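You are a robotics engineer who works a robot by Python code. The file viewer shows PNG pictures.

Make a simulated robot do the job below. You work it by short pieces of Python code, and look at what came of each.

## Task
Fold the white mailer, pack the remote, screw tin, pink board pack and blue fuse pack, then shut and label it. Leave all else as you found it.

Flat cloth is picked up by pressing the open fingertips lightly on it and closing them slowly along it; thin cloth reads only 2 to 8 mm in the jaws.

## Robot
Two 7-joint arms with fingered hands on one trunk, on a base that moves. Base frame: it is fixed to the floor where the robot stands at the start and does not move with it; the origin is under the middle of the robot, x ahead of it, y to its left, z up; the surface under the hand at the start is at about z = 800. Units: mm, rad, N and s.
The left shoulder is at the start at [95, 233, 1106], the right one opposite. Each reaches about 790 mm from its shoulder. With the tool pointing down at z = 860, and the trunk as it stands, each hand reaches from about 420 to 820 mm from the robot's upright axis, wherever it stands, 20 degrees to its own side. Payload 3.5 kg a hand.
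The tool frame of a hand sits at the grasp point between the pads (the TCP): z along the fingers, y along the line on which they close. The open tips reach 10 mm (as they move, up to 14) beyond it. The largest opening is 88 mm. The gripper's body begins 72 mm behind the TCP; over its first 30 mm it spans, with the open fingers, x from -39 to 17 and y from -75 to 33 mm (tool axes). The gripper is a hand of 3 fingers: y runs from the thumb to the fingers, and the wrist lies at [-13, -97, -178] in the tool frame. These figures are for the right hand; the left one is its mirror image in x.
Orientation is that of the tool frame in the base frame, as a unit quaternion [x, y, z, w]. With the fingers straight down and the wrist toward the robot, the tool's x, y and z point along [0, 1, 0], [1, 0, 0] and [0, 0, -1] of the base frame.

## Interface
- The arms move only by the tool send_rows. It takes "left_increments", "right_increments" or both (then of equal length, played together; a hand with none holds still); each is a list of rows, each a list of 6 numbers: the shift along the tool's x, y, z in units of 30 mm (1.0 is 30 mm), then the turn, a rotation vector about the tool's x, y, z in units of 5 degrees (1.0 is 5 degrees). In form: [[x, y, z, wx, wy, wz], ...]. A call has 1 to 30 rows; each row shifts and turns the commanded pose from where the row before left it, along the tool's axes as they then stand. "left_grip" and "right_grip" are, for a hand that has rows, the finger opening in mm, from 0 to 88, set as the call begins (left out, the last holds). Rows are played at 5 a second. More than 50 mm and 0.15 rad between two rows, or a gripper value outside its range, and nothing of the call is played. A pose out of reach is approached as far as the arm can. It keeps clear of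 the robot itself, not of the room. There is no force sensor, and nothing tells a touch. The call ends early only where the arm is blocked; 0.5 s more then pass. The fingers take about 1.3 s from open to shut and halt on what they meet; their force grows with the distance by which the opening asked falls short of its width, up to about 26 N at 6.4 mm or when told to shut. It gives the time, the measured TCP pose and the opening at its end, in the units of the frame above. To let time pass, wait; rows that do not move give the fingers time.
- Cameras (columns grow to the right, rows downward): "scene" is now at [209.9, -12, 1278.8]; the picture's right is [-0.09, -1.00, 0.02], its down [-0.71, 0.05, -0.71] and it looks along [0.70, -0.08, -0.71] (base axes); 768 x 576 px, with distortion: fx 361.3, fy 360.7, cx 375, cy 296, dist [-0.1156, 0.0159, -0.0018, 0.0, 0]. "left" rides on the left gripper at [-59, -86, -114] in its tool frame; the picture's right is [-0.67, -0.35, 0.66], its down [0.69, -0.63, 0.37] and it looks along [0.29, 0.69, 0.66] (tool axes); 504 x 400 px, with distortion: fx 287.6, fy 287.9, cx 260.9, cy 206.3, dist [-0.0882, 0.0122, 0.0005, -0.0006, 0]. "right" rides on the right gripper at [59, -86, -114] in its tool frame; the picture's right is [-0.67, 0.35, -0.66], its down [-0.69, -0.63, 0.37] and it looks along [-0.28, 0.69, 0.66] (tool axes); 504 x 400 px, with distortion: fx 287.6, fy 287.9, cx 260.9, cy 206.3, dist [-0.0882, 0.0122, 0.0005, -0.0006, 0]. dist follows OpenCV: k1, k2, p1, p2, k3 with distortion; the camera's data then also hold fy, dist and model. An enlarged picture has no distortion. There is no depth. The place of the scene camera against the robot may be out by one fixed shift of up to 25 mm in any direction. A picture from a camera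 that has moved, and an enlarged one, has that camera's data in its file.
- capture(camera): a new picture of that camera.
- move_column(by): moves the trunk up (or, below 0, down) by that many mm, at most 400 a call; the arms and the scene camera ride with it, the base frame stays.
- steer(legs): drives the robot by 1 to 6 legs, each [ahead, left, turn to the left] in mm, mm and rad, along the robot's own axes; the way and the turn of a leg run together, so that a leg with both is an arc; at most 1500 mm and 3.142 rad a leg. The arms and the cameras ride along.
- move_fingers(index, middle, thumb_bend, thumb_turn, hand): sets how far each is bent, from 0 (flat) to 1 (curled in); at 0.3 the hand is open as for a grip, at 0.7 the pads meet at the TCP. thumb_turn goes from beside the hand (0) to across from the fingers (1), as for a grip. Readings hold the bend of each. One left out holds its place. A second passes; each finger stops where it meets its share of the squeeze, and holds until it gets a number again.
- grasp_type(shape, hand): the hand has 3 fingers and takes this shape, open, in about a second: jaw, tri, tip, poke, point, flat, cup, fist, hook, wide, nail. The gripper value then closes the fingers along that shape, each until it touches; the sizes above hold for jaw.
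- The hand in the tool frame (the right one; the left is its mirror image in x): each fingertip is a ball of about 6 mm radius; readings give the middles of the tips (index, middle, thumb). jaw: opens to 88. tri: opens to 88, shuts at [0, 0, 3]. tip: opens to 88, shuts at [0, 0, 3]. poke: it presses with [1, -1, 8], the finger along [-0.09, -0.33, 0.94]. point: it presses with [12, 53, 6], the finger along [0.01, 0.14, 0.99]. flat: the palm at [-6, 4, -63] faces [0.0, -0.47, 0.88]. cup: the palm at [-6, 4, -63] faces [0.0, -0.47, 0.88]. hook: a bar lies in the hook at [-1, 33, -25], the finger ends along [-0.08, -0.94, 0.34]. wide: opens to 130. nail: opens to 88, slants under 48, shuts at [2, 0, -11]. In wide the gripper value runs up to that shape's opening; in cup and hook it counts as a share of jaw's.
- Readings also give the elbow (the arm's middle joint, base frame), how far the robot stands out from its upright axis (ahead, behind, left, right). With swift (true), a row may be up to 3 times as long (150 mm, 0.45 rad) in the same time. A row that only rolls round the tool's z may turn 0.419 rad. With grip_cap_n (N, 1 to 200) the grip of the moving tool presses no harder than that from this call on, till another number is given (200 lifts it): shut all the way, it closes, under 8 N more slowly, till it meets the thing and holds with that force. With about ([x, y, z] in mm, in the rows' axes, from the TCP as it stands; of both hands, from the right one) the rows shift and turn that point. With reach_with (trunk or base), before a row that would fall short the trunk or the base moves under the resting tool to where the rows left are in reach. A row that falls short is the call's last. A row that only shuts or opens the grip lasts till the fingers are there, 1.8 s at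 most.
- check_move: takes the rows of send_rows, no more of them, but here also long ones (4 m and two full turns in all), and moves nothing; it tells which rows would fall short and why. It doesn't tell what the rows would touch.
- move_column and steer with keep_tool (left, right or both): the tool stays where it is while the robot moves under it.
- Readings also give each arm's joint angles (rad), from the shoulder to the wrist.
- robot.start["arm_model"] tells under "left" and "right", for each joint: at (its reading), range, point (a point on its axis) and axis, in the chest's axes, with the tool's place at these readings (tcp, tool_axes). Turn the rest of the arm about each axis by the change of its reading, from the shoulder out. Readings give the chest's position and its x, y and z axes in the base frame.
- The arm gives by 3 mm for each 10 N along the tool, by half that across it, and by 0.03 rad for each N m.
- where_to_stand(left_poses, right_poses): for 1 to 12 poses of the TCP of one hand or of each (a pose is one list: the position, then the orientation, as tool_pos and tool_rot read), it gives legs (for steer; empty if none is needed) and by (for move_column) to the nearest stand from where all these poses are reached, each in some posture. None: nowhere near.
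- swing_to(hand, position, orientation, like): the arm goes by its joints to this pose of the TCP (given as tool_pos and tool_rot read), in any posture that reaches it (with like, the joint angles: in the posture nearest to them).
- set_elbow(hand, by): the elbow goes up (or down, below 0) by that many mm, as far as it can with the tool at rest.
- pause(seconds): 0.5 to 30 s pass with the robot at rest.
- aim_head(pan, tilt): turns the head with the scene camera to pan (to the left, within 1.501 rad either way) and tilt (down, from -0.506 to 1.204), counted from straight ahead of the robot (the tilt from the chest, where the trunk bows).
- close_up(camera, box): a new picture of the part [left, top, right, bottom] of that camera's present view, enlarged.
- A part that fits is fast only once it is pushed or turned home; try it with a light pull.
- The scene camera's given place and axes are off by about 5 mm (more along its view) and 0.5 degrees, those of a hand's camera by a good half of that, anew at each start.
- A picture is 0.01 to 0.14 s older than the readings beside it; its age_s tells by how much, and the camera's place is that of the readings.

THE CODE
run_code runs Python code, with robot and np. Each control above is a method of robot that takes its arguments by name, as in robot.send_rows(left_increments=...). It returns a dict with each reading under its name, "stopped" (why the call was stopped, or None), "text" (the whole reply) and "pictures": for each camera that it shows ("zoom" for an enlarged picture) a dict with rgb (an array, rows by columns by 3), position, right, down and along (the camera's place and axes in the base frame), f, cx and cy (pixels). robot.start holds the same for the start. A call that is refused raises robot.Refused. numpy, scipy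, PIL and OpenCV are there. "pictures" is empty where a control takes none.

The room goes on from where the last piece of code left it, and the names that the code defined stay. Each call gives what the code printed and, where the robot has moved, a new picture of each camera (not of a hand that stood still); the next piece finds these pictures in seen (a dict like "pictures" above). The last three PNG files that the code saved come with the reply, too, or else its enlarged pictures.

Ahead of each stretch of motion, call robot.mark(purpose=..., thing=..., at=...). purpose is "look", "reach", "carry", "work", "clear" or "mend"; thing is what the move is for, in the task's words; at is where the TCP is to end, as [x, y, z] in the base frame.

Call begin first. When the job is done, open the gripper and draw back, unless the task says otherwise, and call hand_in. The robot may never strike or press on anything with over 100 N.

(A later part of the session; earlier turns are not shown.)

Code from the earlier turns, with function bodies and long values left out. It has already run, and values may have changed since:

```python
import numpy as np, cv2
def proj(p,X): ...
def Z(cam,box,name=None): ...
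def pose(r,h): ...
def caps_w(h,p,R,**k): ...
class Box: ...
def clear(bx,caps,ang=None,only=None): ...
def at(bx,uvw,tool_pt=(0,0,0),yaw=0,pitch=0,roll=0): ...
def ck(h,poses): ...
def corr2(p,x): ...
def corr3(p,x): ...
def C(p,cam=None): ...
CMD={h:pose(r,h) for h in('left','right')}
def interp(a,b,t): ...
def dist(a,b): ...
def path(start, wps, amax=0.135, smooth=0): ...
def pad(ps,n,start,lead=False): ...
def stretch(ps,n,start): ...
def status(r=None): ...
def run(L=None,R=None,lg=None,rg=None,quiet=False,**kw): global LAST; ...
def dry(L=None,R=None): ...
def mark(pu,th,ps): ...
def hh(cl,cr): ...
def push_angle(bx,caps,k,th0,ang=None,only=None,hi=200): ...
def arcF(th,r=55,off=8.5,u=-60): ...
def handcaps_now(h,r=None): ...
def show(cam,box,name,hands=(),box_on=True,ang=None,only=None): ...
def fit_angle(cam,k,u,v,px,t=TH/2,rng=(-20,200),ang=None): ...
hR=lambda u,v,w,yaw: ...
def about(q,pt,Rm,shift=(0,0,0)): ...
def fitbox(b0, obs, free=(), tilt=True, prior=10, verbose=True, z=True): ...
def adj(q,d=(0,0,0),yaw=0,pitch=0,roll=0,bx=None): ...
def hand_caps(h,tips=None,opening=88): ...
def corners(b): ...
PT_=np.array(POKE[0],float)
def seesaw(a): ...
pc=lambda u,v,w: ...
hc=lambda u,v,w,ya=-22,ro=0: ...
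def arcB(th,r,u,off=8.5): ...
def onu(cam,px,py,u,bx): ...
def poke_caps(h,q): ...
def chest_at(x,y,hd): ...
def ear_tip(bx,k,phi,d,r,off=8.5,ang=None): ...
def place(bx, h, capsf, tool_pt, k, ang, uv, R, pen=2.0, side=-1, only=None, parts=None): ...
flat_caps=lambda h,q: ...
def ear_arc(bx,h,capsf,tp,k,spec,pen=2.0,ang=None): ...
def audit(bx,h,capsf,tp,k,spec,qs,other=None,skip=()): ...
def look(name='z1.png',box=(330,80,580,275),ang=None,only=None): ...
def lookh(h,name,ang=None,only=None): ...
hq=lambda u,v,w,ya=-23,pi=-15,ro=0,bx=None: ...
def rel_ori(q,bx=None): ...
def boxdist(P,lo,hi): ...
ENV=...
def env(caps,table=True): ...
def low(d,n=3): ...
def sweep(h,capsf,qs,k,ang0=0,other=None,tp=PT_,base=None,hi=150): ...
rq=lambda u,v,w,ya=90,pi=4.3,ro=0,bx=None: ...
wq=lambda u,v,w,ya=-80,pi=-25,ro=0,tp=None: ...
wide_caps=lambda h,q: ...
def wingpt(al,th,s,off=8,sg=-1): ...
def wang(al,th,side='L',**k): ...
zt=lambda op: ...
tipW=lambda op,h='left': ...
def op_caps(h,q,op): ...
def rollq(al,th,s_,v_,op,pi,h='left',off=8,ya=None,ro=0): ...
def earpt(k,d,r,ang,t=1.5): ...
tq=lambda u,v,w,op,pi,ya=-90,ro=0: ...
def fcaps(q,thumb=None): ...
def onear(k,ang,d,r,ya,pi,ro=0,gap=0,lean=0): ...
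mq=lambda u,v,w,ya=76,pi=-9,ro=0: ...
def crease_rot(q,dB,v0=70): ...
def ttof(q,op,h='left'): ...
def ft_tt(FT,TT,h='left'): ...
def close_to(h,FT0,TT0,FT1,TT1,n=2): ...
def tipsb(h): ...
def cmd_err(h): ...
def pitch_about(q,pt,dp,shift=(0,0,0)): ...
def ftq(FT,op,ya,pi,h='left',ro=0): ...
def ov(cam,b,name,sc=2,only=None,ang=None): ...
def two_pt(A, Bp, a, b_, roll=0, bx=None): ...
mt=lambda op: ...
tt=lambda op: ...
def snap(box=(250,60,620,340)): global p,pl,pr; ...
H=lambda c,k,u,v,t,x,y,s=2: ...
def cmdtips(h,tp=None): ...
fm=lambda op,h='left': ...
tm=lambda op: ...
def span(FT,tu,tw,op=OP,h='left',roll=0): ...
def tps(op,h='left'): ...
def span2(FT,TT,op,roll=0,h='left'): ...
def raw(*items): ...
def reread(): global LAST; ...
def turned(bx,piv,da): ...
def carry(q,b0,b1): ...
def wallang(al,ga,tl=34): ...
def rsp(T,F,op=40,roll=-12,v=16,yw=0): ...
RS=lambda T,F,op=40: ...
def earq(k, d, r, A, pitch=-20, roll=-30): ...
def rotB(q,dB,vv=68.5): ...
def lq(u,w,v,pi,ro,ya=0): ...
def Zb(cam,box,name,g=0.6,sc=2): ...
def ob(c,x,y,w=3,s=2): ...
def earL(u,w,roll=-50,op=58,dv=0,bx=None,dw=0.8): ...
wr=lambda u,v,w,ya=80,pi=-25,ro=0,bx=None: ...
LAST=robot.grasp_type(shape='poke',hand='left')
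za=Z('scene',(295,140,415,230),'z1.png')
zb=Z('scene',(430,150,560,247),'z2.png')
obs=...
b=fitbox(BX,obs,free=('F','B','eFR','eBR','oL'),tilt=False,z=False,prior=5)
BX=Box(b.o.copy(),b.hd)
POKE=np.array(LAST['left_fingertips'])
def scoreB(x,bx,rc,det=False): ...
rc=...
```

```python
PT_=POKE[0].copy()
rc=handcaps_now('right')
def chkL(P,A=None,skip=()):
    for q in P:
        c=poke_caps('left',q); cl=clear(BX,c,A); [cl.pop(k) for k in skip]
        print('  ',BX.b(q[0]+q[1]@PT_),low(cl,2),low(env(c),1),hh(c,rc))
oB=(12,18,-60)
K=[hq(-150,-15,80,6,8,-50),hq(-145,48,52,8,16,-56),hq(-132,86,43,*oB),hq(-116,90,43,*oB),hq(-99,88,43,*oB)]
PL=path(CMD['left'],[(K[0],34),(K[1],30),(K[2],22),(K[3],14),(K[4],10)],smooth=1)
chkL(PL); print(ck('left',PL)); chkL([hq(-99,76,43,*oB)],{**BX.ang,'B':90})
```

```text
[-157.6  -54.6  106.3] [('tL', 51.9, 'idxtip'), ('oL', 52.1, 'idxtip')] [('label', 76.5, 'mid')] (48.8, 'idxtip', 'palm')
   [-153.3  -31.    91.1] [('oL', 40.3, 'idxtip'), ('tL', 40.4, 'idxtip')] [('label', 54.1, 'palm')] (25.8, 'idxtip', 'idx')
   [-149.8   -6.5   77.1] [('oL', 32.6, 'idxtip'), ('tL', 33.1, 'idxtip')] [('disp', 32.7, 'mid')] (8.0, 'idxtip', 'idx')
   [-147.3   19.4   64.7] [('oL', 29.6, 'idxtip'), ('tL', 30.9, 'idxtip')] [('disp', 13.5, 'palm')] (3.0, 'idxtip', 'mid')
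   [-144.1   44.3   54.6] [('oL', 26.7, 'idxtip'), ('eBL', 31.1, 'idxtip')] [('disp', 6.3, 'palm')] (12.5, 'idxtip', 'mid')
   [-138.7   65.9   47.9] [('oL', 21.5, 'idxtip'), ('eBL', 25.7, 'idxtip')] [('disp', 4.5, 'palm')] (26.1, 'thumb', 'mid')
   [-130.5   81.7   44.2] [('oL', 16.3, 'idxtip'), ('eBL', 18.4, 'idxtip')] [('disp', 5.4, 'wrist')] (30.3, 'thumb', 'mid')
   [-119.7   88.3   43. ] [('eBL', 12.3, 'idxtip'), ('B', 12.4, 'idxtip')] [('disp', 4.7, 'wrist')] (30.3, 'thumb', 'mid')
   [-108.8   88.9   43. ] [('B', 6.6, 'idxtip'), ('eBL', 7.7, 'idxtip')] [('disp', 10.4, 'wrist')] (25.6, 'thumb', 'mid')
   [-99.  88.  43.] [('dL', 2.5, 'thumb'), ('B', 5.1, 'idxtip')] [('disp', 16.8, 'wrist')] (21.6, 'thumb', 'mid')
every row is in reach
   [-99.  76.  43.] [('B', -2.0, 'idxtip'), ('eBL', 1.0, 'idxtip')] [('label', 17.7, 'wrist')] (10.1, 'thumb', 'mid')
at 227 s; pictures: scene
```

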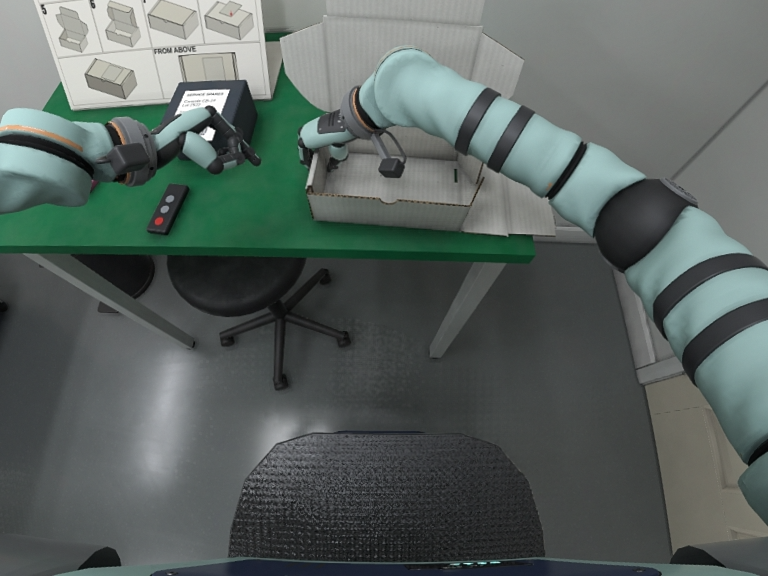

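```python
B0=BX
BT=turned(BX,(-105,14,0),3); BT=Box(BT.o+[-3,-28,0],BT.hd); BT.ang=dict(BX.ang)
R1=carry(CMD['right'],B0,BT); PR=path(CMD['right'],[(R1,8)])
BX=BT
rc=caps_w('right',*carry(pose(LAST,'right'),B0,BT),tips=LAST['right_fingertips'])
oB=(10,14,-62)
K=[hq(-165,-15,86,6,6,-46),hq(-155,45,56,8,12,-54),hq(-136,84,45,*oB),hq(-118,90,44,*oB),hq(-99,88,44,*oB)]
PL=path(CMD['left'],[(K[0],32),(K[1],30),(K[2],24),(K[3],14),(K[4],10)],smooth=1)
chkL(PL); dry(L=PL,R=PR); chkL([hq(-99,76,44,*oB)],{**BX.ang,'B':90}); print(len(PR),BX.o,BX.hd)
print(ck('right',[R1,adj(R1,(0,0,80)),wr(200,0,110,80),wr(270,0,-19,80),wr(242,0,-19,80),wr(150,0,120,80)]))
```

```text
[-182.6  -49.3  107.1] [('oL', 73.7, 'idxtip'), ('tL', 73.7, 'idxtip')] [('label', 81.8, 'mid')] (62.3, 'idxtip', 'idx')
   [-171.5  -25.1   92.6] [('oL', 57.6, 'idxtip'), ('tL', 57.9, 'idxtip')] [('label', 65.6, 'palm')] (36.2, 'idxtip', 'idx')
   [-163.4   -0.1   78.8] [('oL', 46.3, 'idxtip'), ('tL', 46.8, 'idxtip')] [('disp', 46.4, 'mid')] (20.5, 'idxtip', 'idx')
   [-157.9   25.3   66.1] [('oL', 40.2, 'idxtip'), ('tL', 41.2, 'idxtip')] [('disp', 30.6, 'palm')] (14.3, 'idxtip', 'mid')
   [-151.4   49.1   55.9] [('oL', 34.0, 'idxtip'), ('tL', 37.4, 'idxtip')] [('disp', 24.3, 'palm')] (20.7, 'idxtip', 'mid')
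   [-142.3   69.2   49.2] [('oL', 25.0, 'idxtip'), ('eBL', 29.3, 'idxtip')] [('label', 16.9, 'wrist')] (30.0, 'thumb', 'mid')
   [-131.    82.8   45.6] [('oL', 17.3, 'idxtip'), ('eBL', 19.2, 'idxtip')] [('label', 10.8, 'wrist')] (30.7, 'thumb', 'mid')
   [-119.3   88.5   44.2] [('B', 12.2, 'idxtip'), ('eBL', 12.2, 'idxtip')] [('label', 15.2, 'wrist')] (29.2, 'thumb', 'mid')
   [-108.8   89.    44. ] [('B', 6.5, 'idxtip'), ('eBL', 7.7, 'idxtip')] [('disp', 21.6, 'wrist')] (24.4, 'thumb', 'mid')
   [-99.  88.  44.] [('dL', 3.8, 'thumb'), ('B', 5.0, 'idxtip')] [('disp', 27.1, 'wrist')] (19.9, 'thumb', 'mid')
10 rows; ['every row is in reach']
   [-99.  76.  44.] [('B', -2.0, 'idxtip'), ('eBL', 1.0, 'idxtip')] [('label', 32.6, 'wrist')] (8.7, 'thumb', 'mid')
4 [ 531.7 -568.7  801. ] -2.8500717910168145
every row is in reach
at 227 s; pictures: scene
```

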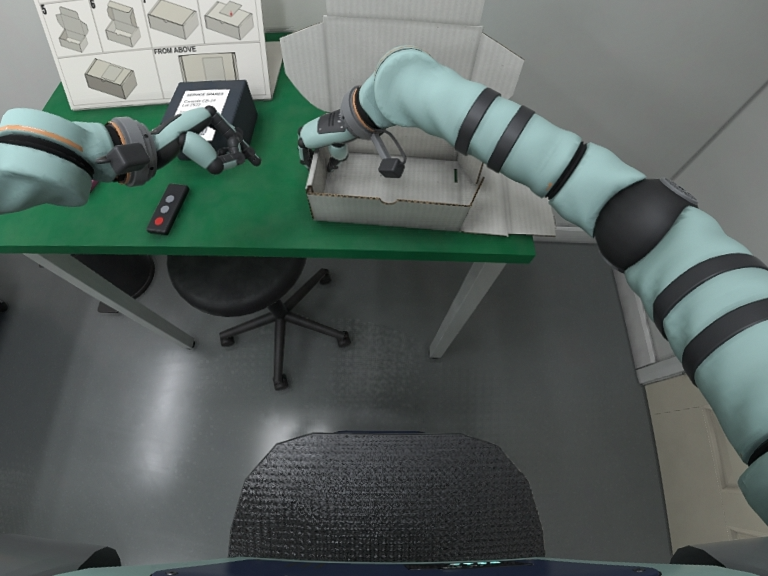

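```python
mark('mend','mailer back wall',PL[7])
run(L=PL[:8],R=PR)
print(tipsb('left'),tipsb('right'))
snap((270,60,600,310))
```

```text
left uvw [-123.6   84.7   45.1] err [-1.1  1.4 -1.5] rot(deg) [ 0.1 -0.3  0. ] open 0.1 [0.71, 0.93, 1.0, 1.0] tips [[-2.2, -0.1, 1.6], [8.1, -4.3, -39.4], [-5.2, -2.7, -33.9]]
right uvw [-108.2   11.6   21.2] err [-0.3  2.1  0.2] rot(deg) [ 0.1 -0.3 -0.6] open 7.4 [0.71, 0.7, 0.65, 1.0] tips [[1.7, 7.3, 0.8], [-11.9, 5.0, 2.0], [-1.5, -10.5, 1.5]]
t 229.3 stopped None chest [3.5, -522.2, 1094.4]
[[-121.2   85.3   46.3]
 [-161.4   76.5   56.9]
 [-151.2   82.2   65.5]] [[-115.6   10.1   21.1]
 [-113.    23.7   22. ]
 [ -98.    13.1   18.6]]
at 229 s; pictures: scene, right, left, z1.png, z2.png, z3.png
```

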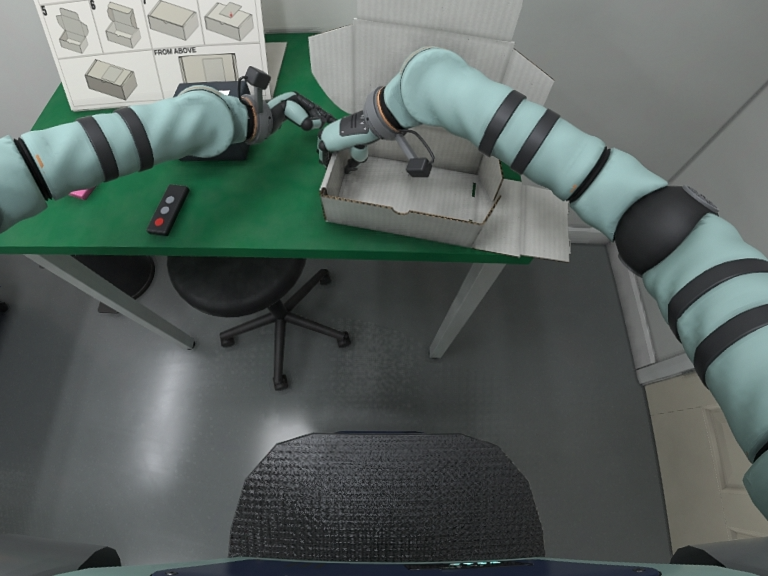

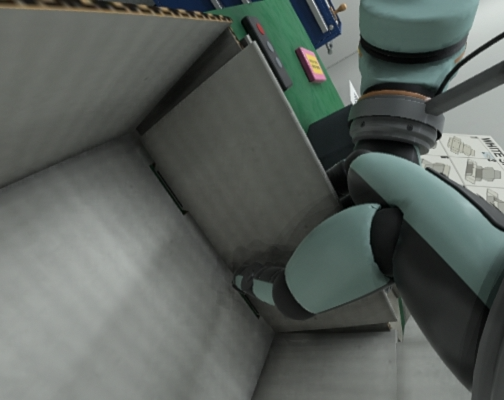

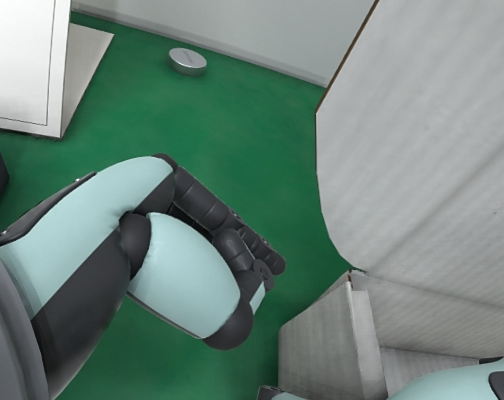

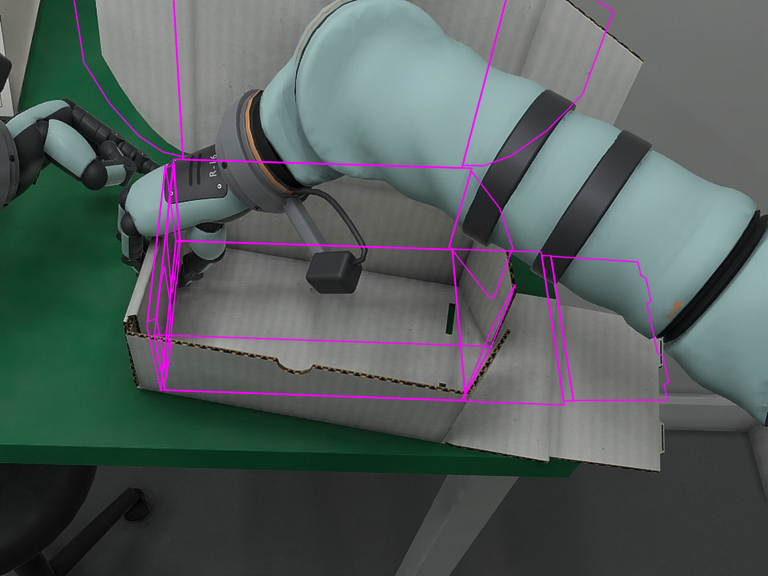

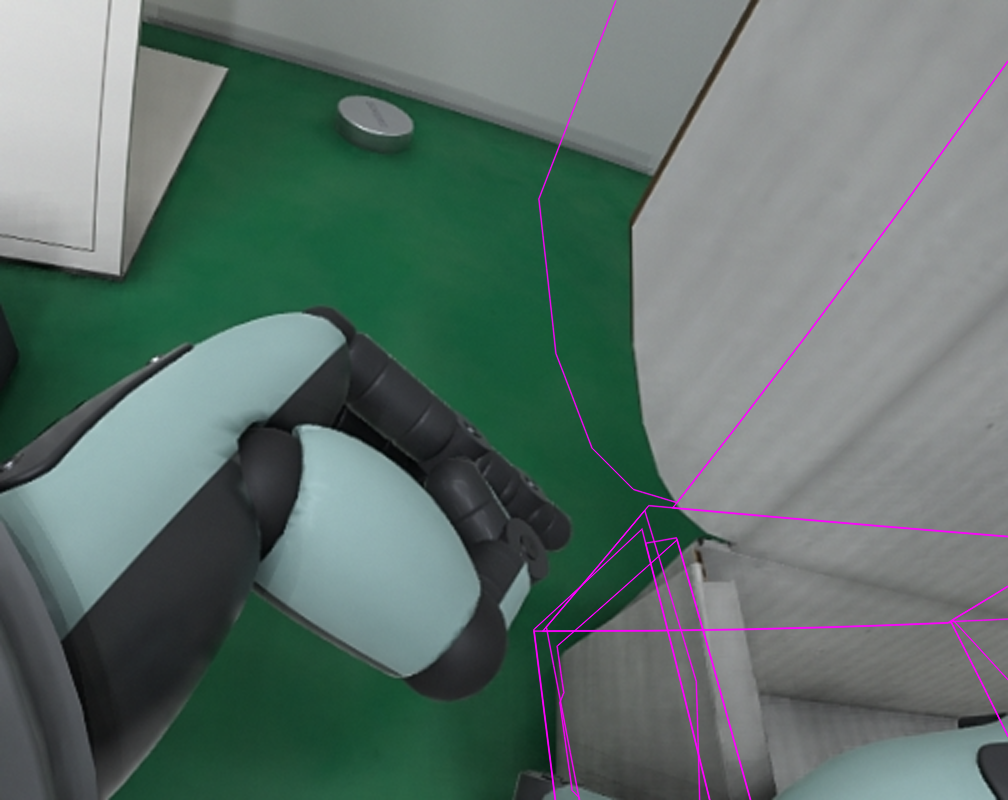

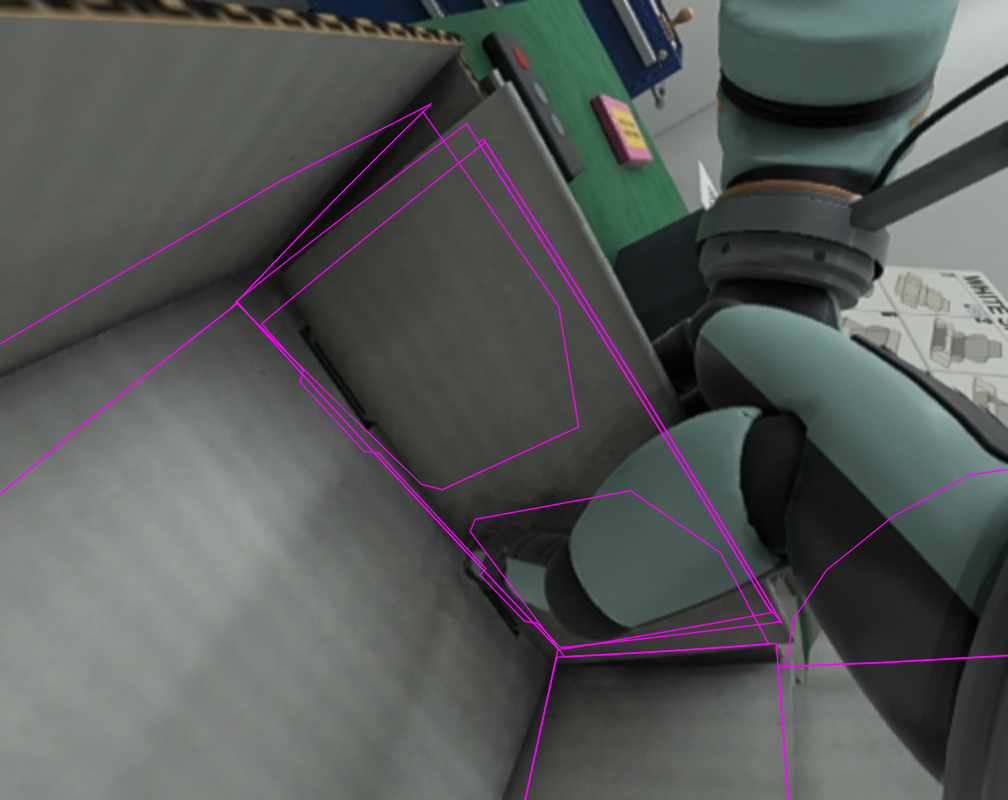

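```python
za=Z('scene',(305,145,425,235),'z1.png'); zb=Z('scene',(450,165,580,263),'z2.png'); zl=Zb('left',(260,240,400,380),'z3.png',g=0.8)
```

```text
at 229 s; pictures: z1.png, z2.png, z3.png
```

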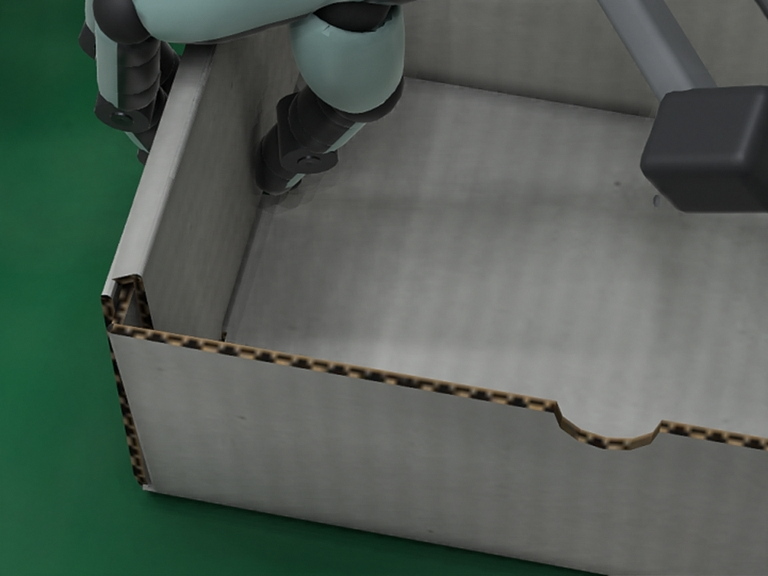

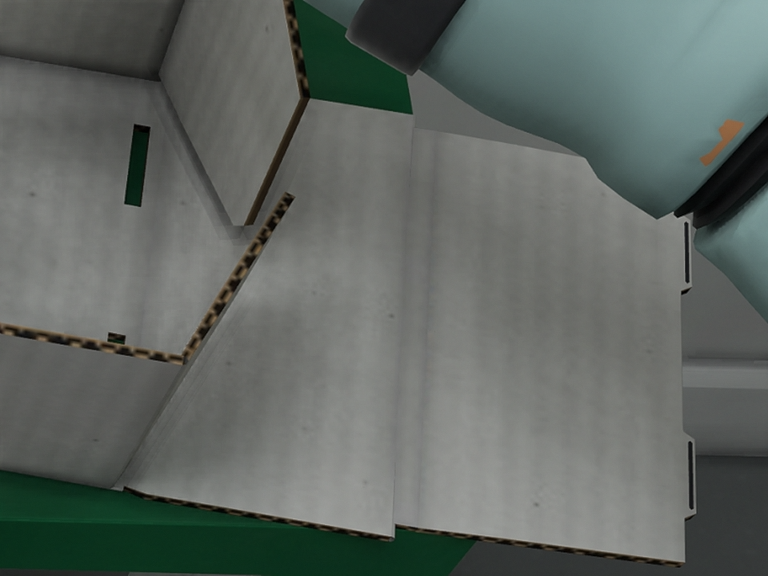

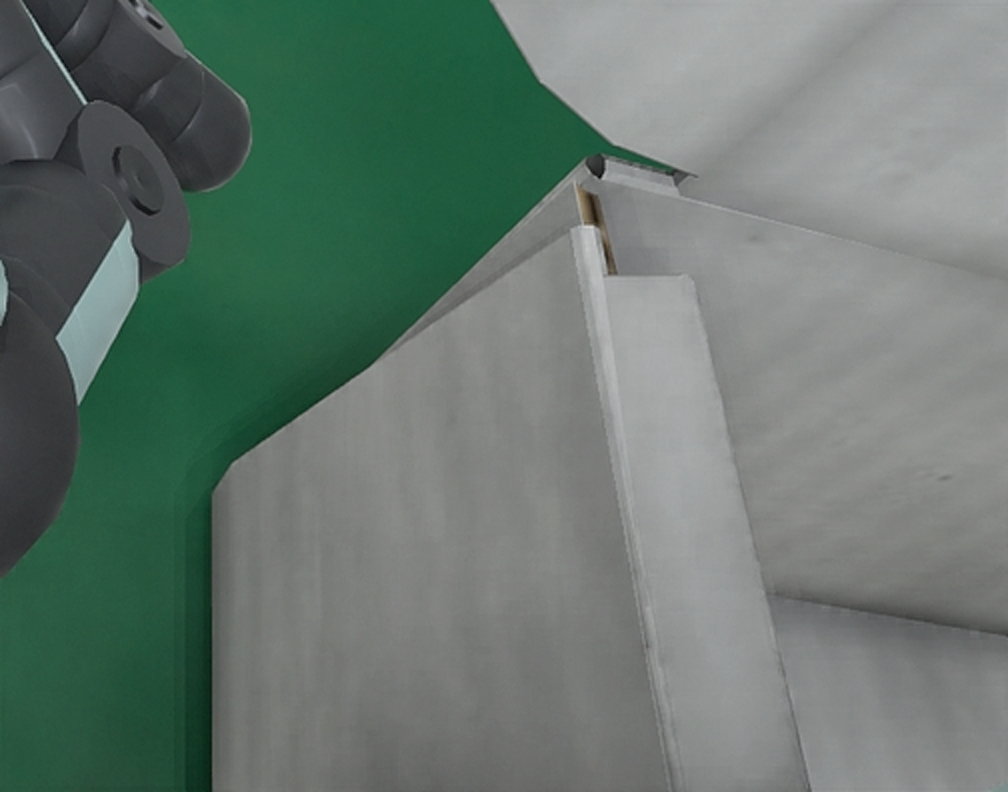

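```python
obs=[H(za,'F',-105,-138,1.5,111,328,1),H(za,'oL',-108,-70.5,0,145,487,1),H(za,'oL',-177,-70.5,1.5,105,297,1),
H(zb,'F',105,-138,1.5,184,360,1),H(zb,'base',102,51,3,142,125,1),H(zb,'base',102,22.3,3,133,206,1),H(zb,'base',102,-22.3,3,117,333,1),H(zb,'oR',178.8,-70.3,1.5,394,540,1),H(zb,'iR',251.6,-63.3,1.5,685,565,1),H(zb,'eFR',170.3,-120.5,1.5,291,195,1),H(zb,'eBR',170.3,77,1.5,249,224,1),H(zb,'eBR',170.3,120.5,1.5,304,97,1)]
b=fitbox(BX,obs,free=('F','B','eFR','eBR','oL'),tilt=False,z=False,prior=5)
obs2=[H(zl,'oL',-177,70.5,0,572,230),H(zl,'B',-105,138,1.5,596,166),H(zl,'oL',-108,70.5,0,228,466),H(zl,'iL',-184,66.5,0,692,277),H(zl,'lid',-98,138,3,678,182)]
b2=fitbox(b,obs2,free=('B','tL'),tilt=False,z=False,prior=5)
b3=fitbox(b,obs+obs2,free=('F','B','eFR','eBR','oL','tL'),tilt=False,z=False,prior=5)
for bb in (b,b2,b3): print([bb.b(pose(LAST,h)[0]+pose(LAST,h)[1]@t) for h in('left','right') for t in LAST[h+'_fingertips']])
```

```text
o [ 514.2 -564.   801. ] rel [ -3.9 -17.7   0. ] hd -12.5 tilt [0. 0. 0.] {'oL': 88.5, 'tL': 62.0, 'iL': 119.5, 'F': 84.1, 'B': 83.2, 'eBR': 66.5, 'eFR': 67.4, 'lid': -3.0, 'dR': 22.0, 'oR': 0.0, 'eFL': 90.0, 'eBL': 90.0}
res [1.9 0.7 0.3 1.9 1.  0.9 0.3 0.9 2.2 0.8 0.2 0.2]
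o [ 508.9 -568.8  801. ] rel [ 5.9 -4.2  0. ] hd -10.8 tilt [0. 0. 0.] {'oL': 88.5, 'tL': 62.5, 'iL': 119.5, 'F': 84.1, 'B': 82.7, 'eBR': 66.5, 'eFR': 67.4, 'lid': -3.0, 'dR': 22.0, 'oR': 0.0, 'eFL': 90.0, 'eBL': 90.0}
res [0.7 0.6 1.7 0.3 1. ]
o [ 510.4 -563.4  801. ] rel [ 0.2 -3.8  0. ] hd -11.4 tilt [0. 0. 0.] {'oL': 92.8, 'tL': 62.9, 'iL': 119.5, 'F': 86.0, 'B': 83.8, 'eBR': 66.0, 'eFR': 67.4, 'lid': -3.0, 'dR': 22.0, 'oR': 0.0, 'eFL': 90.0, 'eBL': 90.0}
res [4.6 5.8 8.3 0.7 1.2 0.7 1.8 1.2 0.8 1.6 1.3 2.  2.  4.4 3.8 1.6 5.1]
[array([-133. ,   81.8,   46.3]), array([-171.2,   66.4,   56.9]), array([-162. ,   73.7,   65.5]), array([-114.9,    8.7,   21.1]), array([-114.5,   22.5,   22. ]), array([-98. ,  14.6,  18.6])]
[array([-136.2,   90.1,   46.3]), array([-174.8,   75.9,   56.9]), array([-165.5,   82.9,   65.5]), array([-120.3,   16.5,   21.1]), array([-119.5,   30.3,   22. ]), array([-103.2,   21.8,   18.6])]
[array([-131.5,   88.3,   46.3]), array([-169.9,   73.7,   56.9]), array([-160.7,   80.8,   65.5]), array([-114.8,   14.8,   21.1]), array([-114.2,   28.6,   22. ]), array([-97.8,  20.4,  18.6])]
at 229 s; pictures: none, as the robot has not moved
```

```python
BX=Box(b.o+[-2,-1,0],-12.2); BX.ang=dict(b.ang)
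POKE=np.array(LAST['left_fingertips']); PT_=POKE[0].copy(); rc=handcaps_now('right')
print(tipsb('left'),rel_ori(CMD['left']))
best=[]
for ya in (-5,2,9,16):
  for pi in (0,10,20,30):
    for ro in (-54,-62,-70):
      for w in (42,48):
        best.append((scoreB((ya,pi,ro,w,-98),BX,rc),ya,pi,ro,w))
best.sort(reverse=True)
for k in best[:8]: print(k,scoreB(k[1:]+(-98,),BX,rc,True))
print((proj(zl,pose(LAST,'left')[0]+pose(LAST,'left')[1]@PT_)+.5)*2)
```

```text
[[-134.    84.3   46.3]
 [-172.2   69.2   56.9]
 [-163.    76.4   65.5]] [ 19.3  14.  -62. ]
(8.9, 2, 10, -54, 42) [8.9, 16.8, 25.5, 9.3, 16.8, 16.5]
(8.7, -5, 10, -54, 42) [9.1, 14.5, 31.0, 8.7, 13.399999999999999, 21.9]
(8.6, 2, 0, -54, 42) [9.6, 9.5, 19.1, 8.6, 11.8, 10.1]
(8.5, 9, 30, -62, 42) [9.2, 14.0, 31.200000000000003, 8.5, 13.100000000000001, 22.2]
(8.3, 9, 20, -62, 42) [10.1, 9.100000000000001, 24.5, 8.3, 10.3, 15.5]
(8.0, 9, 10, -62, 48) [8.8, 9.8, 19.9, 8.0, 12.899999999999999, 10.3]
(7.8, 2, 30, -62, 42) [7.8, 12.600000000000001, 36.7, 7.9, 11.399999999999999, 27.5]
(7.5, 16, 30, -62, 42) [8.4, 16.3, 25.8, 7.5, 16.3, 16.7]
[[178.1  98.7]]
at 229 s; pictures: none, as the robot has not moved
```

```python
oB=(8,16,-59)
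K=[hq(-114,89,45,*oB),hq(-98,88,45,*oB),hq(-97,83,45,*oB)]
PL=path(CMD['left'],[(K[0],10),(K[1],9),(K[2],5)],amax=0.1,smooth=1); chkL(PL)
KB=hq(-97,74.5,45,*oB)
mark('mend','mailer back wall upright',KB)
run(L=PL,quiet=True)
Rd=adj(CMD['right'],(0,0,-2))
run(R=[Rd],grip_cap_n=6,quiet=True)
run(L=path(CMD['left'],[(KB,3)]))
print(tipsb('left'),tipsb('right'))
zb=Z('scene',(450,165,580,263),'z2.png'); zl=Zb('left',(220,190,380,350),'z1.png',g=0.8); zr=Zb('right',(90,110,420,370),'z3.png')
```

```text
[-125.6   85.3   46.7] [('oL', 14.5, 'idxtip'), ('eBL', 15.0, 'idxtip')] [('disp', 13.7, 'wrist')] (27.9, 'thumb', 'mid')
   [-118.5   87.3   45.8] [('eBL', 10.4, 'idxtip'), ('B', 10.6, 'idxtip')] [('disp', 12.8, 'wrist')] (29.6, 'thumb', 'mid')
   [-111.2   88.4   45.2] [('B', 6.7, 'idxtip'), ('eBL', 7.4, 'idxtip')] [('disp', 15.2, 'wrist')] (29.9, 'thumb', 'mid')
   [-104.2   88.2   45. ] [('B', 4.9, 'idxtip'), ('eBL', 6.4, 'idxtip')] [('disp', 19.2, 'wrist')] (27.9, 'thumb', 'mid')
   [-99.1  86.4  45. ] [('B', 3.1, 'idxtip'), ('eBL', 5.5, 'idxtip')] [('disp', 22.5, 'wrist')] (24.9, 'thumb', 'mid')
   [-97.  83.  45.] [('B', -0.2, 'idxtip'), ('eBL', 3.6, 'idxtip')] [('disp', 24.2, 'wrist')] (21.2, 'thumb', 'mid')
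left uvw [-101.3   75.3   42.4] err [-1.9  1.4 -1.6] rot(deg) [-0.1 -0.2 -0.1] open 0.1 [0.7, 0.93, 1.0, 1.0] tips [[-2.0, 1.5, 3.4], [8.1, -4.3, -39.4], [-4.5, -1.9, -35.0]]
right uvw [-109.    14.2   20.2] err [-0.4  2.6  1.2] rot(deg) [ 0.  -0.3 -0.6] open 10.3 [0.7, 0.7, 0.63, 1.0] tips [[4.8, 9.0, 2.0], [-8.7, 6.7, 2.9], [-0.7, -12.7, 1.9]]
t 232.7 stopped None chest [3.5, -522.3, 1094.4]
[[ -97.6   77.3   42. ]
 [-138.9   69.6   56.3]
 [-129.4   75.7   63.9]] [[-117.5    8.5   18.6]
 [-117.    22.2   19.8]
 [ -96.9   17.    16.8]]
at 233 s; pictures: scene, right, left, z2.png, z1.png, z3.png
```

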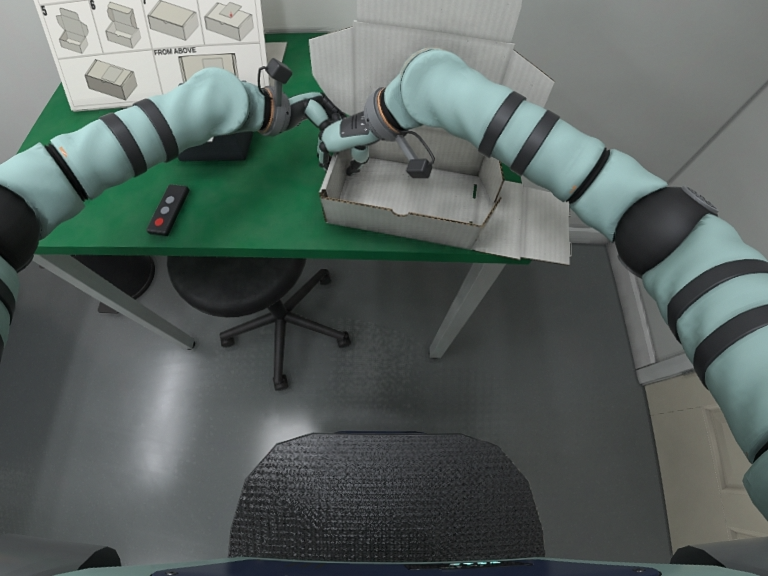

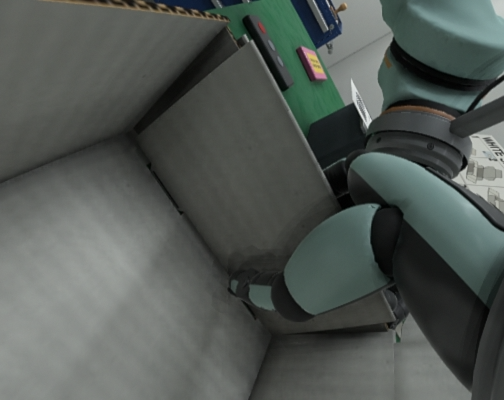

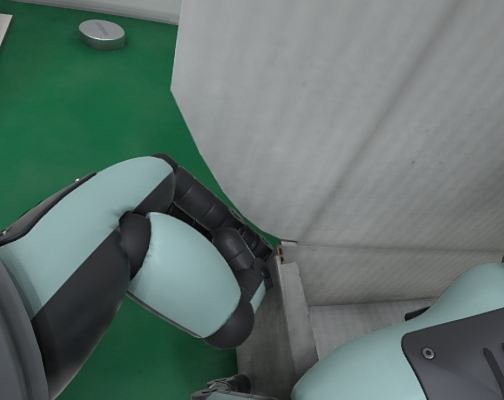

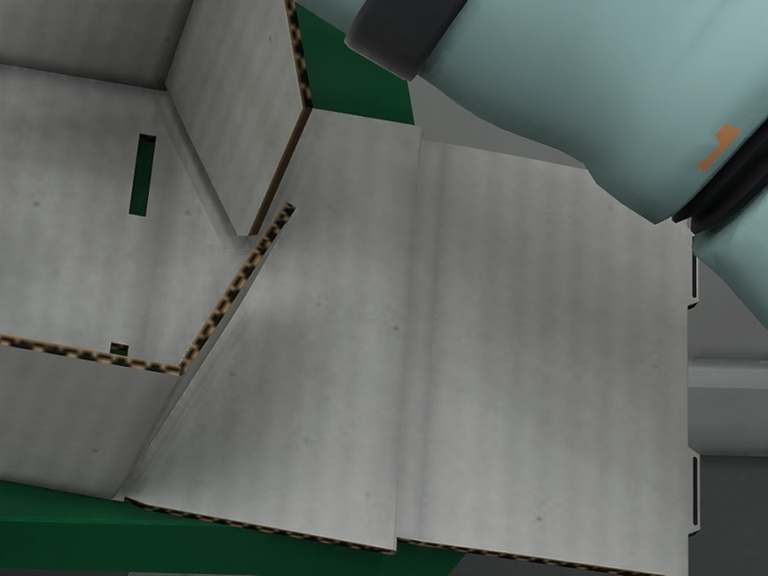

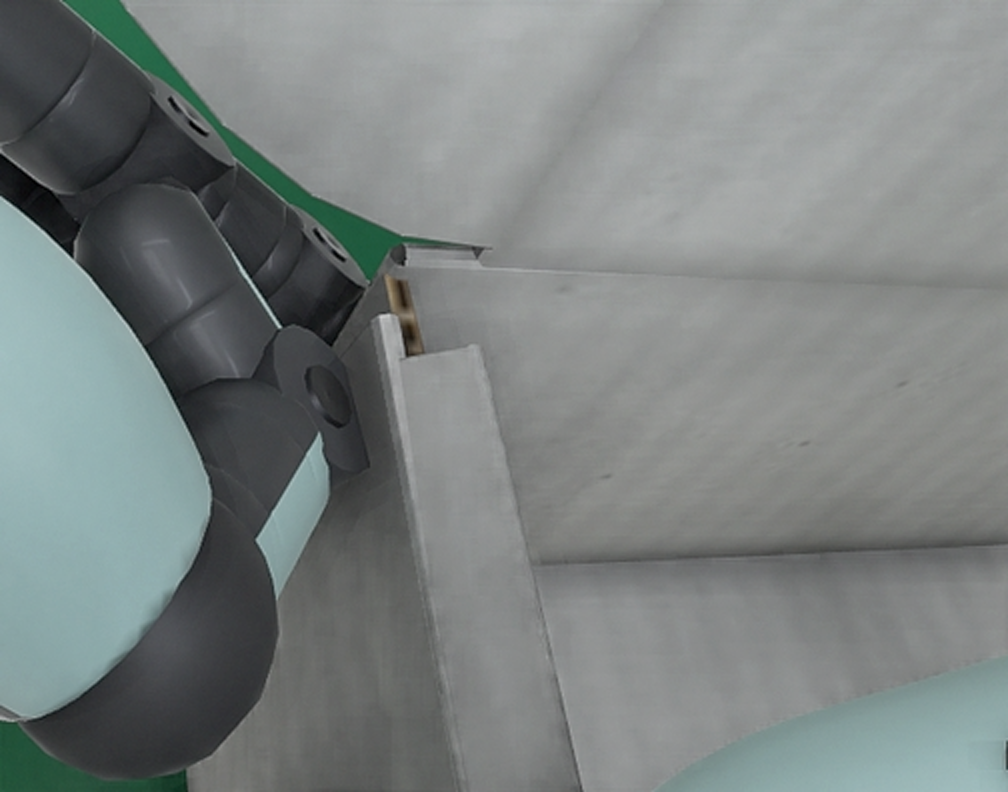

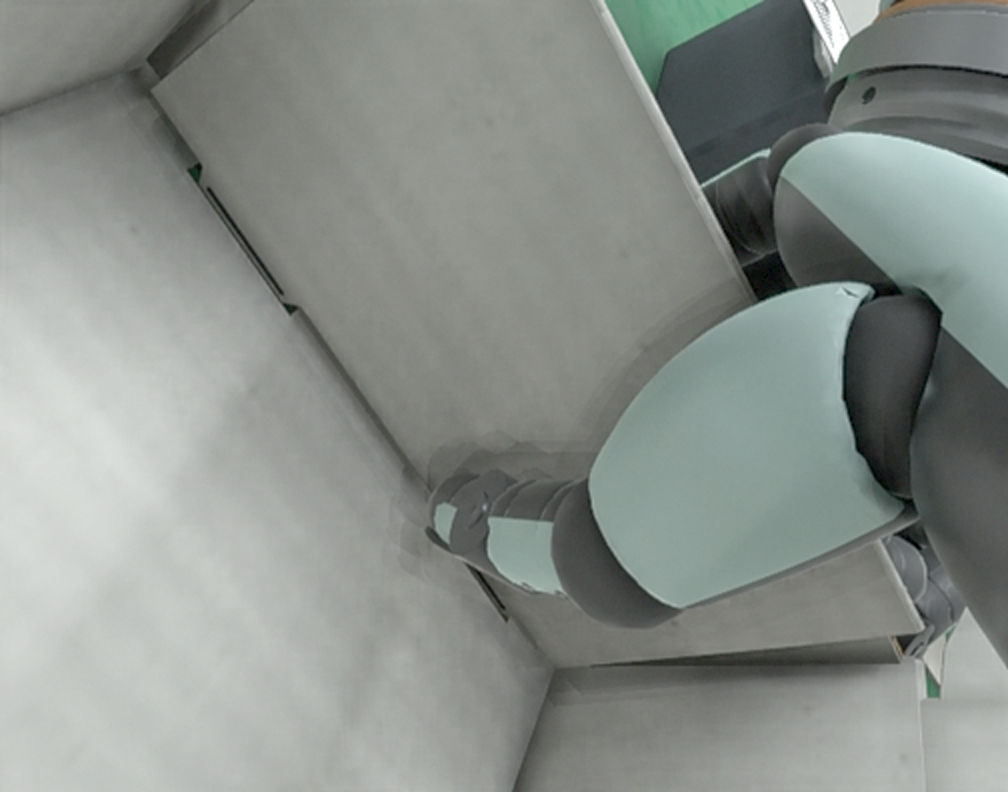

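```python
KB=hq(-96,67,47,*oB); chkL([KB],{**BX.ang,'B':90})
mark('mend','mailer back wall upright',KB)
run(L=path(CMD['left'],[(KB,3)]),R=[adj(CMD['right'],(0,1.5,-1))])
print(tipsb('left'),tipsb('right'))
zb=Z('scene',(450,165,580,263),'z2.png'); zl=Zb('left',(220,190,380,350),'z1.png',g=0.8); zr=Zb('right',(90,110,420,370),'z3.png')
```

```text
[-96.  67.  47.] [('B', -6.3, 'idx'), ('eBL', -4.7, 'idx')] [('disp', 29.7, 'wrist')] (5.8, 'thumb', 'mid')
left uvw [-99.5  68.3  45. ] err [-1.   1.9 -1. ] rot(deg) [-0.  -0.3 -0. ] open 0.1 [0.69, 0.93, 1.0, 1.0] tips [[-2.3, 2.8, 4.0], [8.1, -4.3, -39.4], [-4.9, -2.5, -33.7]]
right uvw [-108.3   16.3   17. ] err [ 0.3  3.2 -1. ] rot(deg) [ 0.  -0.3 -0.6] open 11.7 [0.7, 0.71, 0.63, 1.0] tips [[4.8, 9.0, 2.0], [-8.4, 5.2, 2.4], [1.0, -11.8, 2.1]]
t 233.8 stopped None chest [3.4, -522.4, 1094.4]
[[ -95.3   71.6   44.2]
 [-137.1   62.6   58.8]
 [-126.2   68.2   66.3]] [[-116.9   10.6   15.4]
 [-114.8   24.1   16.8]
 [ -96.9   17.3   13.2]]
at 234 s; pictures: scene, left, z2.png, z1.png, z3.png
```

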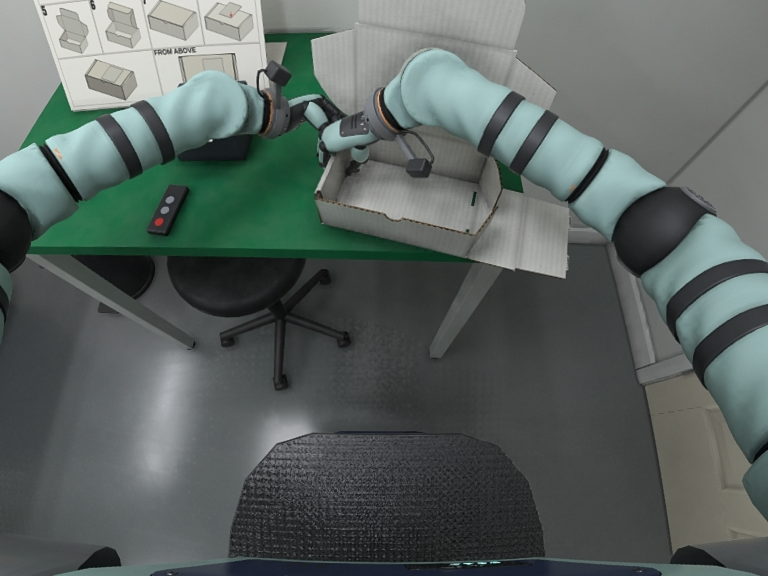

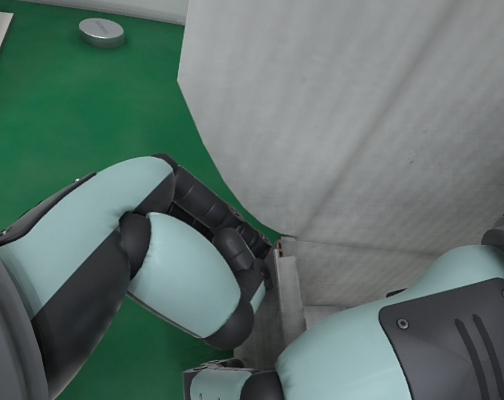

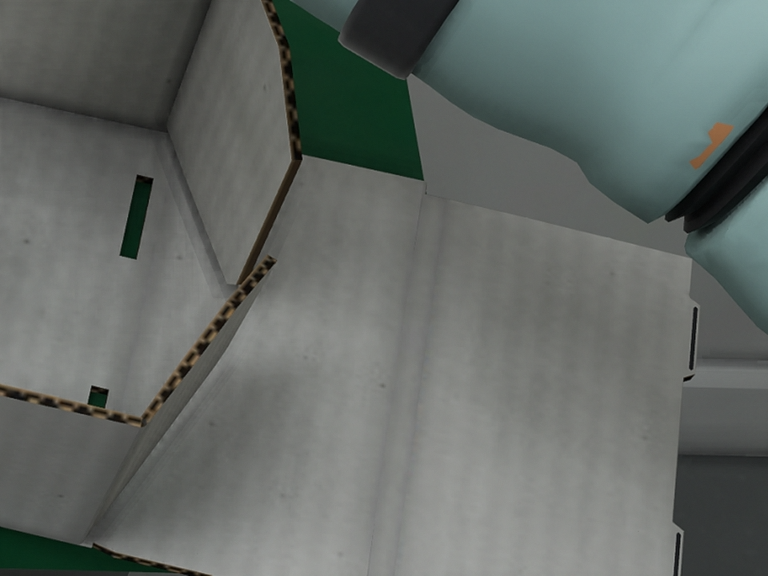

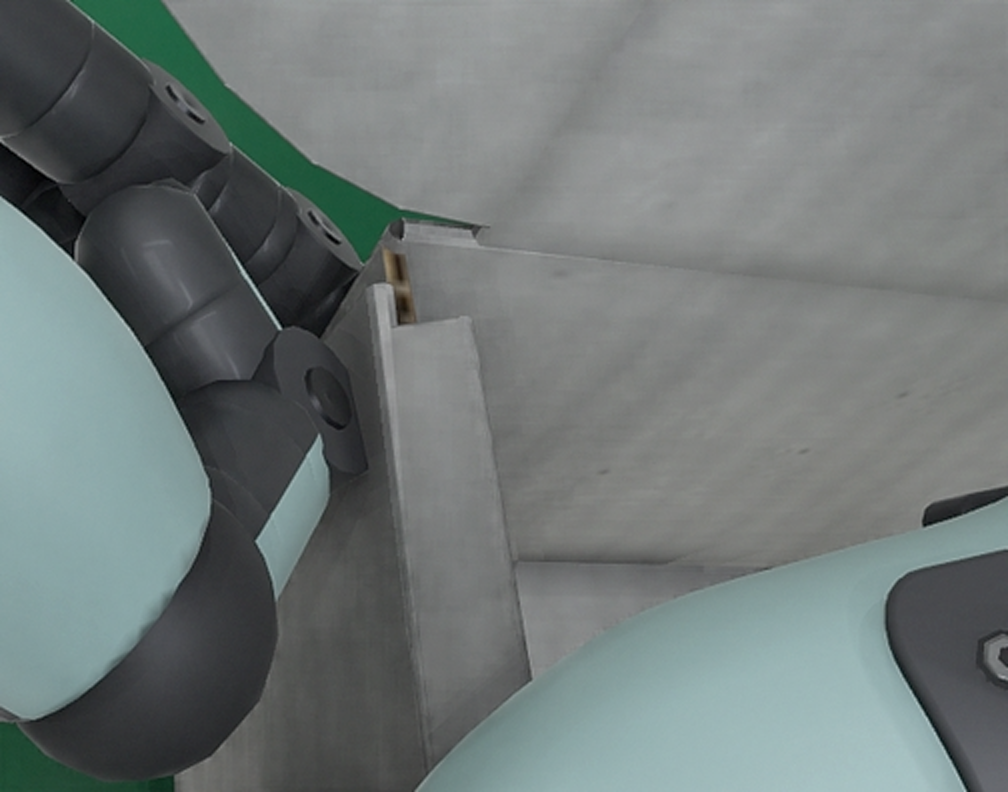

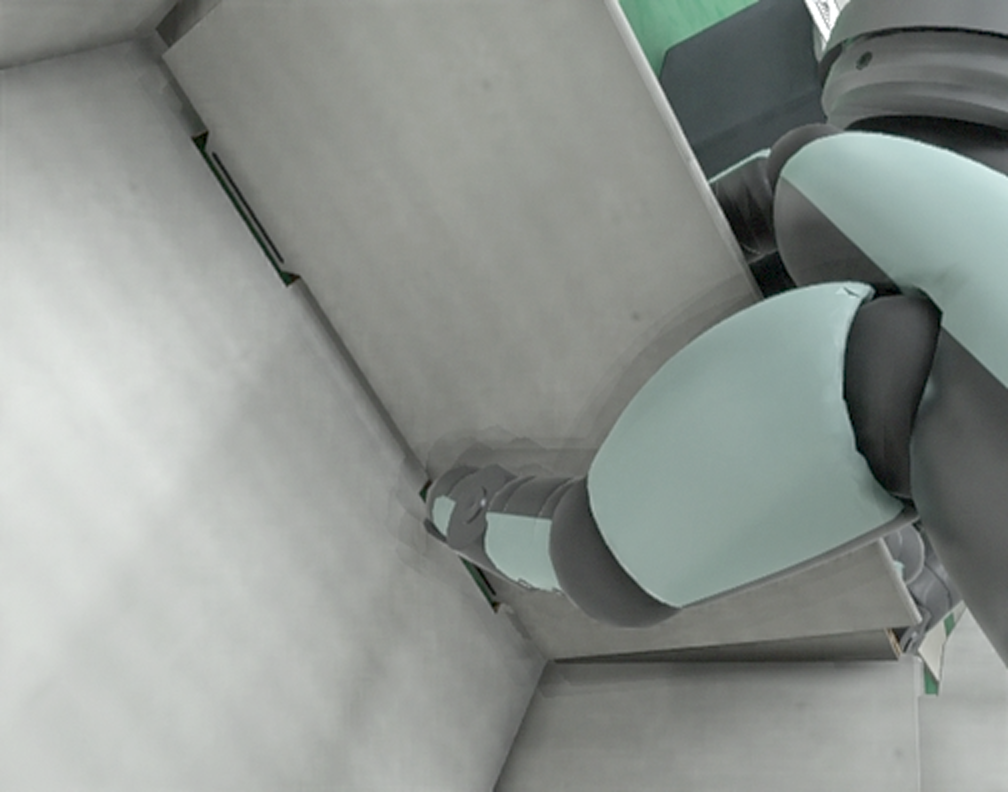

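```python
obs=[H(zb,'F',105,-138,1.5,143,423,1),H(zb,'base',102,51,3,145,177,1),H(zb,'base',102,22.3,3,128,258,1),H(zb,'base',102,-22.3,3,100,387,1),H(zb,'iR',251.6,63.3,1.5,691,259,1),H(zb,'oR',178.8,70.3,1.5,424,181,1),H(zb,'eFR',170.3,-120.5,1.5,273,260,1),H(zb,'eBR',170.3,77,1.5,241,284,1),H(zb,'eBR',170.3,120.5,1.5,298,158,1),H(zb,'oR',108,-70.3,3,93,544,1)]
za=Z('scene',(305,145,425,235),'z1.png')
b=fitbox(BX,obs,free=('F','B','eFR','eBR'),tilt=False,z=False,prior=5)
ov(za,b,'z1.png',1)
print([b.b(pose(LAST,h)[0]+pose(LAST,h)[1]@t) for h in('left','right') for t in LAST[h+'_fingertips']])
rc=handcaps_now('right'); POKE=np.array(LAST['left_fingertips'])
for o_ in ((8,16,-59),(4,24,-59),(8,28,-62),(2,20,-57),(0,26,-58)):
    print(o_); chkL([hq(-104,58,49,*o_)],{**BX.ang,'B':90},skip=('B','eBL','lid','oL','tL','iL'))
```

```text
o [ 502.  -560.5  801. ] rel [ -2.3 -10.9   0. ] hd -15.8 tilt [0. 0. 0.] {'oL': 88.5, 'tL': 62.0, 'iL': 119.5, 'F': 83.6, 'B': 83.1, 'eBR': 66.5, 'eFR': 68.0, 'lid': -3.0, 'dR': 22.0, 'oR': 0.0, 'eFL': 90.0, 'eBL': 90.0}
res [0.2 0.2 0.5 0.5 2.1 1.3 0.  0.5 0.3 0.4]
[array([-98. ,  76.5,  44.2]), array([-139.2,   64.9,   58.8]), array([-128.7,   71.1,   66.3]), array([-115.7,   14.2,   15.4]), array([-114.5,   27.9,   16.8]), array([-96.2,  22.2,  13.2])]
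(8, 16, -59)
   [-104.   58.   49.] [('dL', 13.6, 'thumbtip'), ('base', 37.6, 'idxtip')] [('disp', 29.9, 'wrist')] (-0.9, 'thumb', 'mid')
(4, 24, -59)
   [-104.   58.   49.] [('dL', 11.7, 'thumb'), ('base', 37.3, 'idxtip')] [('disp', 25.9, 'wrist')] (6.0, 'thumb', 'mid')
(8, 28, -62)
   [-104.   58.   49.] [('dL', 14.1, 'thumb'), ('base', 37.2, 'idxtip')] [('disp', 24.4, 'wrist')] (5.0, 'thumb', 'mid')
(2, 20, -57)
   [-104.   58.   49.] [('dL', 10.3, 'thumbtip'), ('base', 37.4, 'idxtip')] [('disp', 27.3, 'wrist')] (5.3, 'thumb', 'mid')
(0, 26, -58)
   [-104.   58.   49.] [('dL', 9.6, 'thumb'), ('base', 37.2, 'idxtip')] [('disp', 27.1, 'wrist')] (9.6, 'thumb', 'mid')
at 234 s; pictures: z1.png
```

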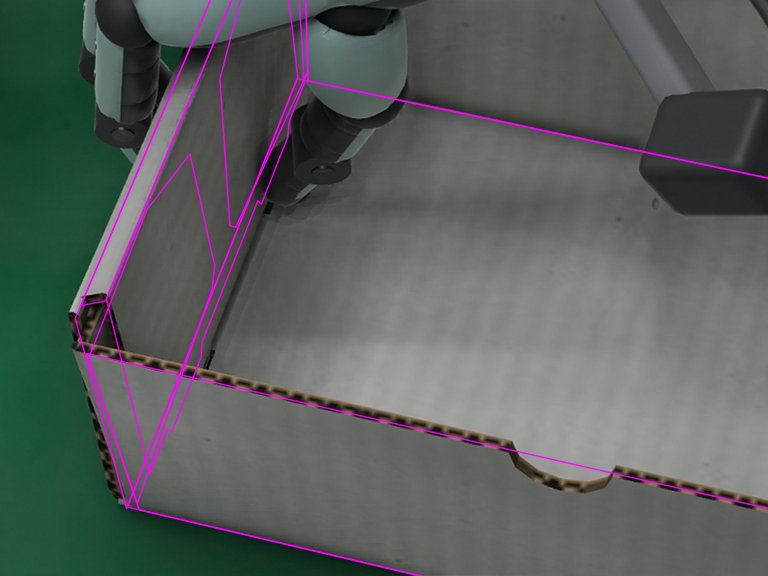

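```python
KB=hq(-104,59,47,2,24,-58)
mark('mend','mailer back wall upright',KB)
run(R=[CMD['right']],grip_cap_n=13,quiet=True)
run(L=path(CMD['left'],[(KB,3)],amax=0.06))
print(tipsb('left'),tipsb('right'))
zb=Z('scene',(450,165,580,263),'z2.png'); zl=Zb('left',(220,190,380,350),'z1.png',g=0.8); zr=Zb('right',(90,110,420,370),'z3.png')
```

```text
left uvw [-105.8   61.6   46.5] err [0.7 3.  0.5] rot(deg) [ 0.2 -0.6 -0. ] open 0.1 [0.69, 0.93, 1.0, 1.0] tips [[-1.5, 3.9, 2.7], [8.1, -4.3, -39.4], [-5.3, -2.1, -34.5]]
right uvw [-110.4   14.5   18.5] err [-1.8  1.4  0.5] rot(deg) [-0.1 -0.1 -0.3] open 9.3 [0.7, 0.7, 0.66, 1.0] tips [[5.0, 9.3, 1.8], [-8.8, 6.1, 2.7], [0.3, -9.4, 1.8]]
t 235.8 stopped None chest [3.6, -522.3, 1094.4]
[[-102.8   65.2   44.8]
 [-143.7   62.    60.7]
 [-132.7   67.9   67.9]] [[-119.1    8.5   17.2]
 [-117.9   22.6   18.2]
 [-101.4   15.9   15.4]]
at 236 s; pictures: scene, left, z2.png, z1.png, z3.png
```

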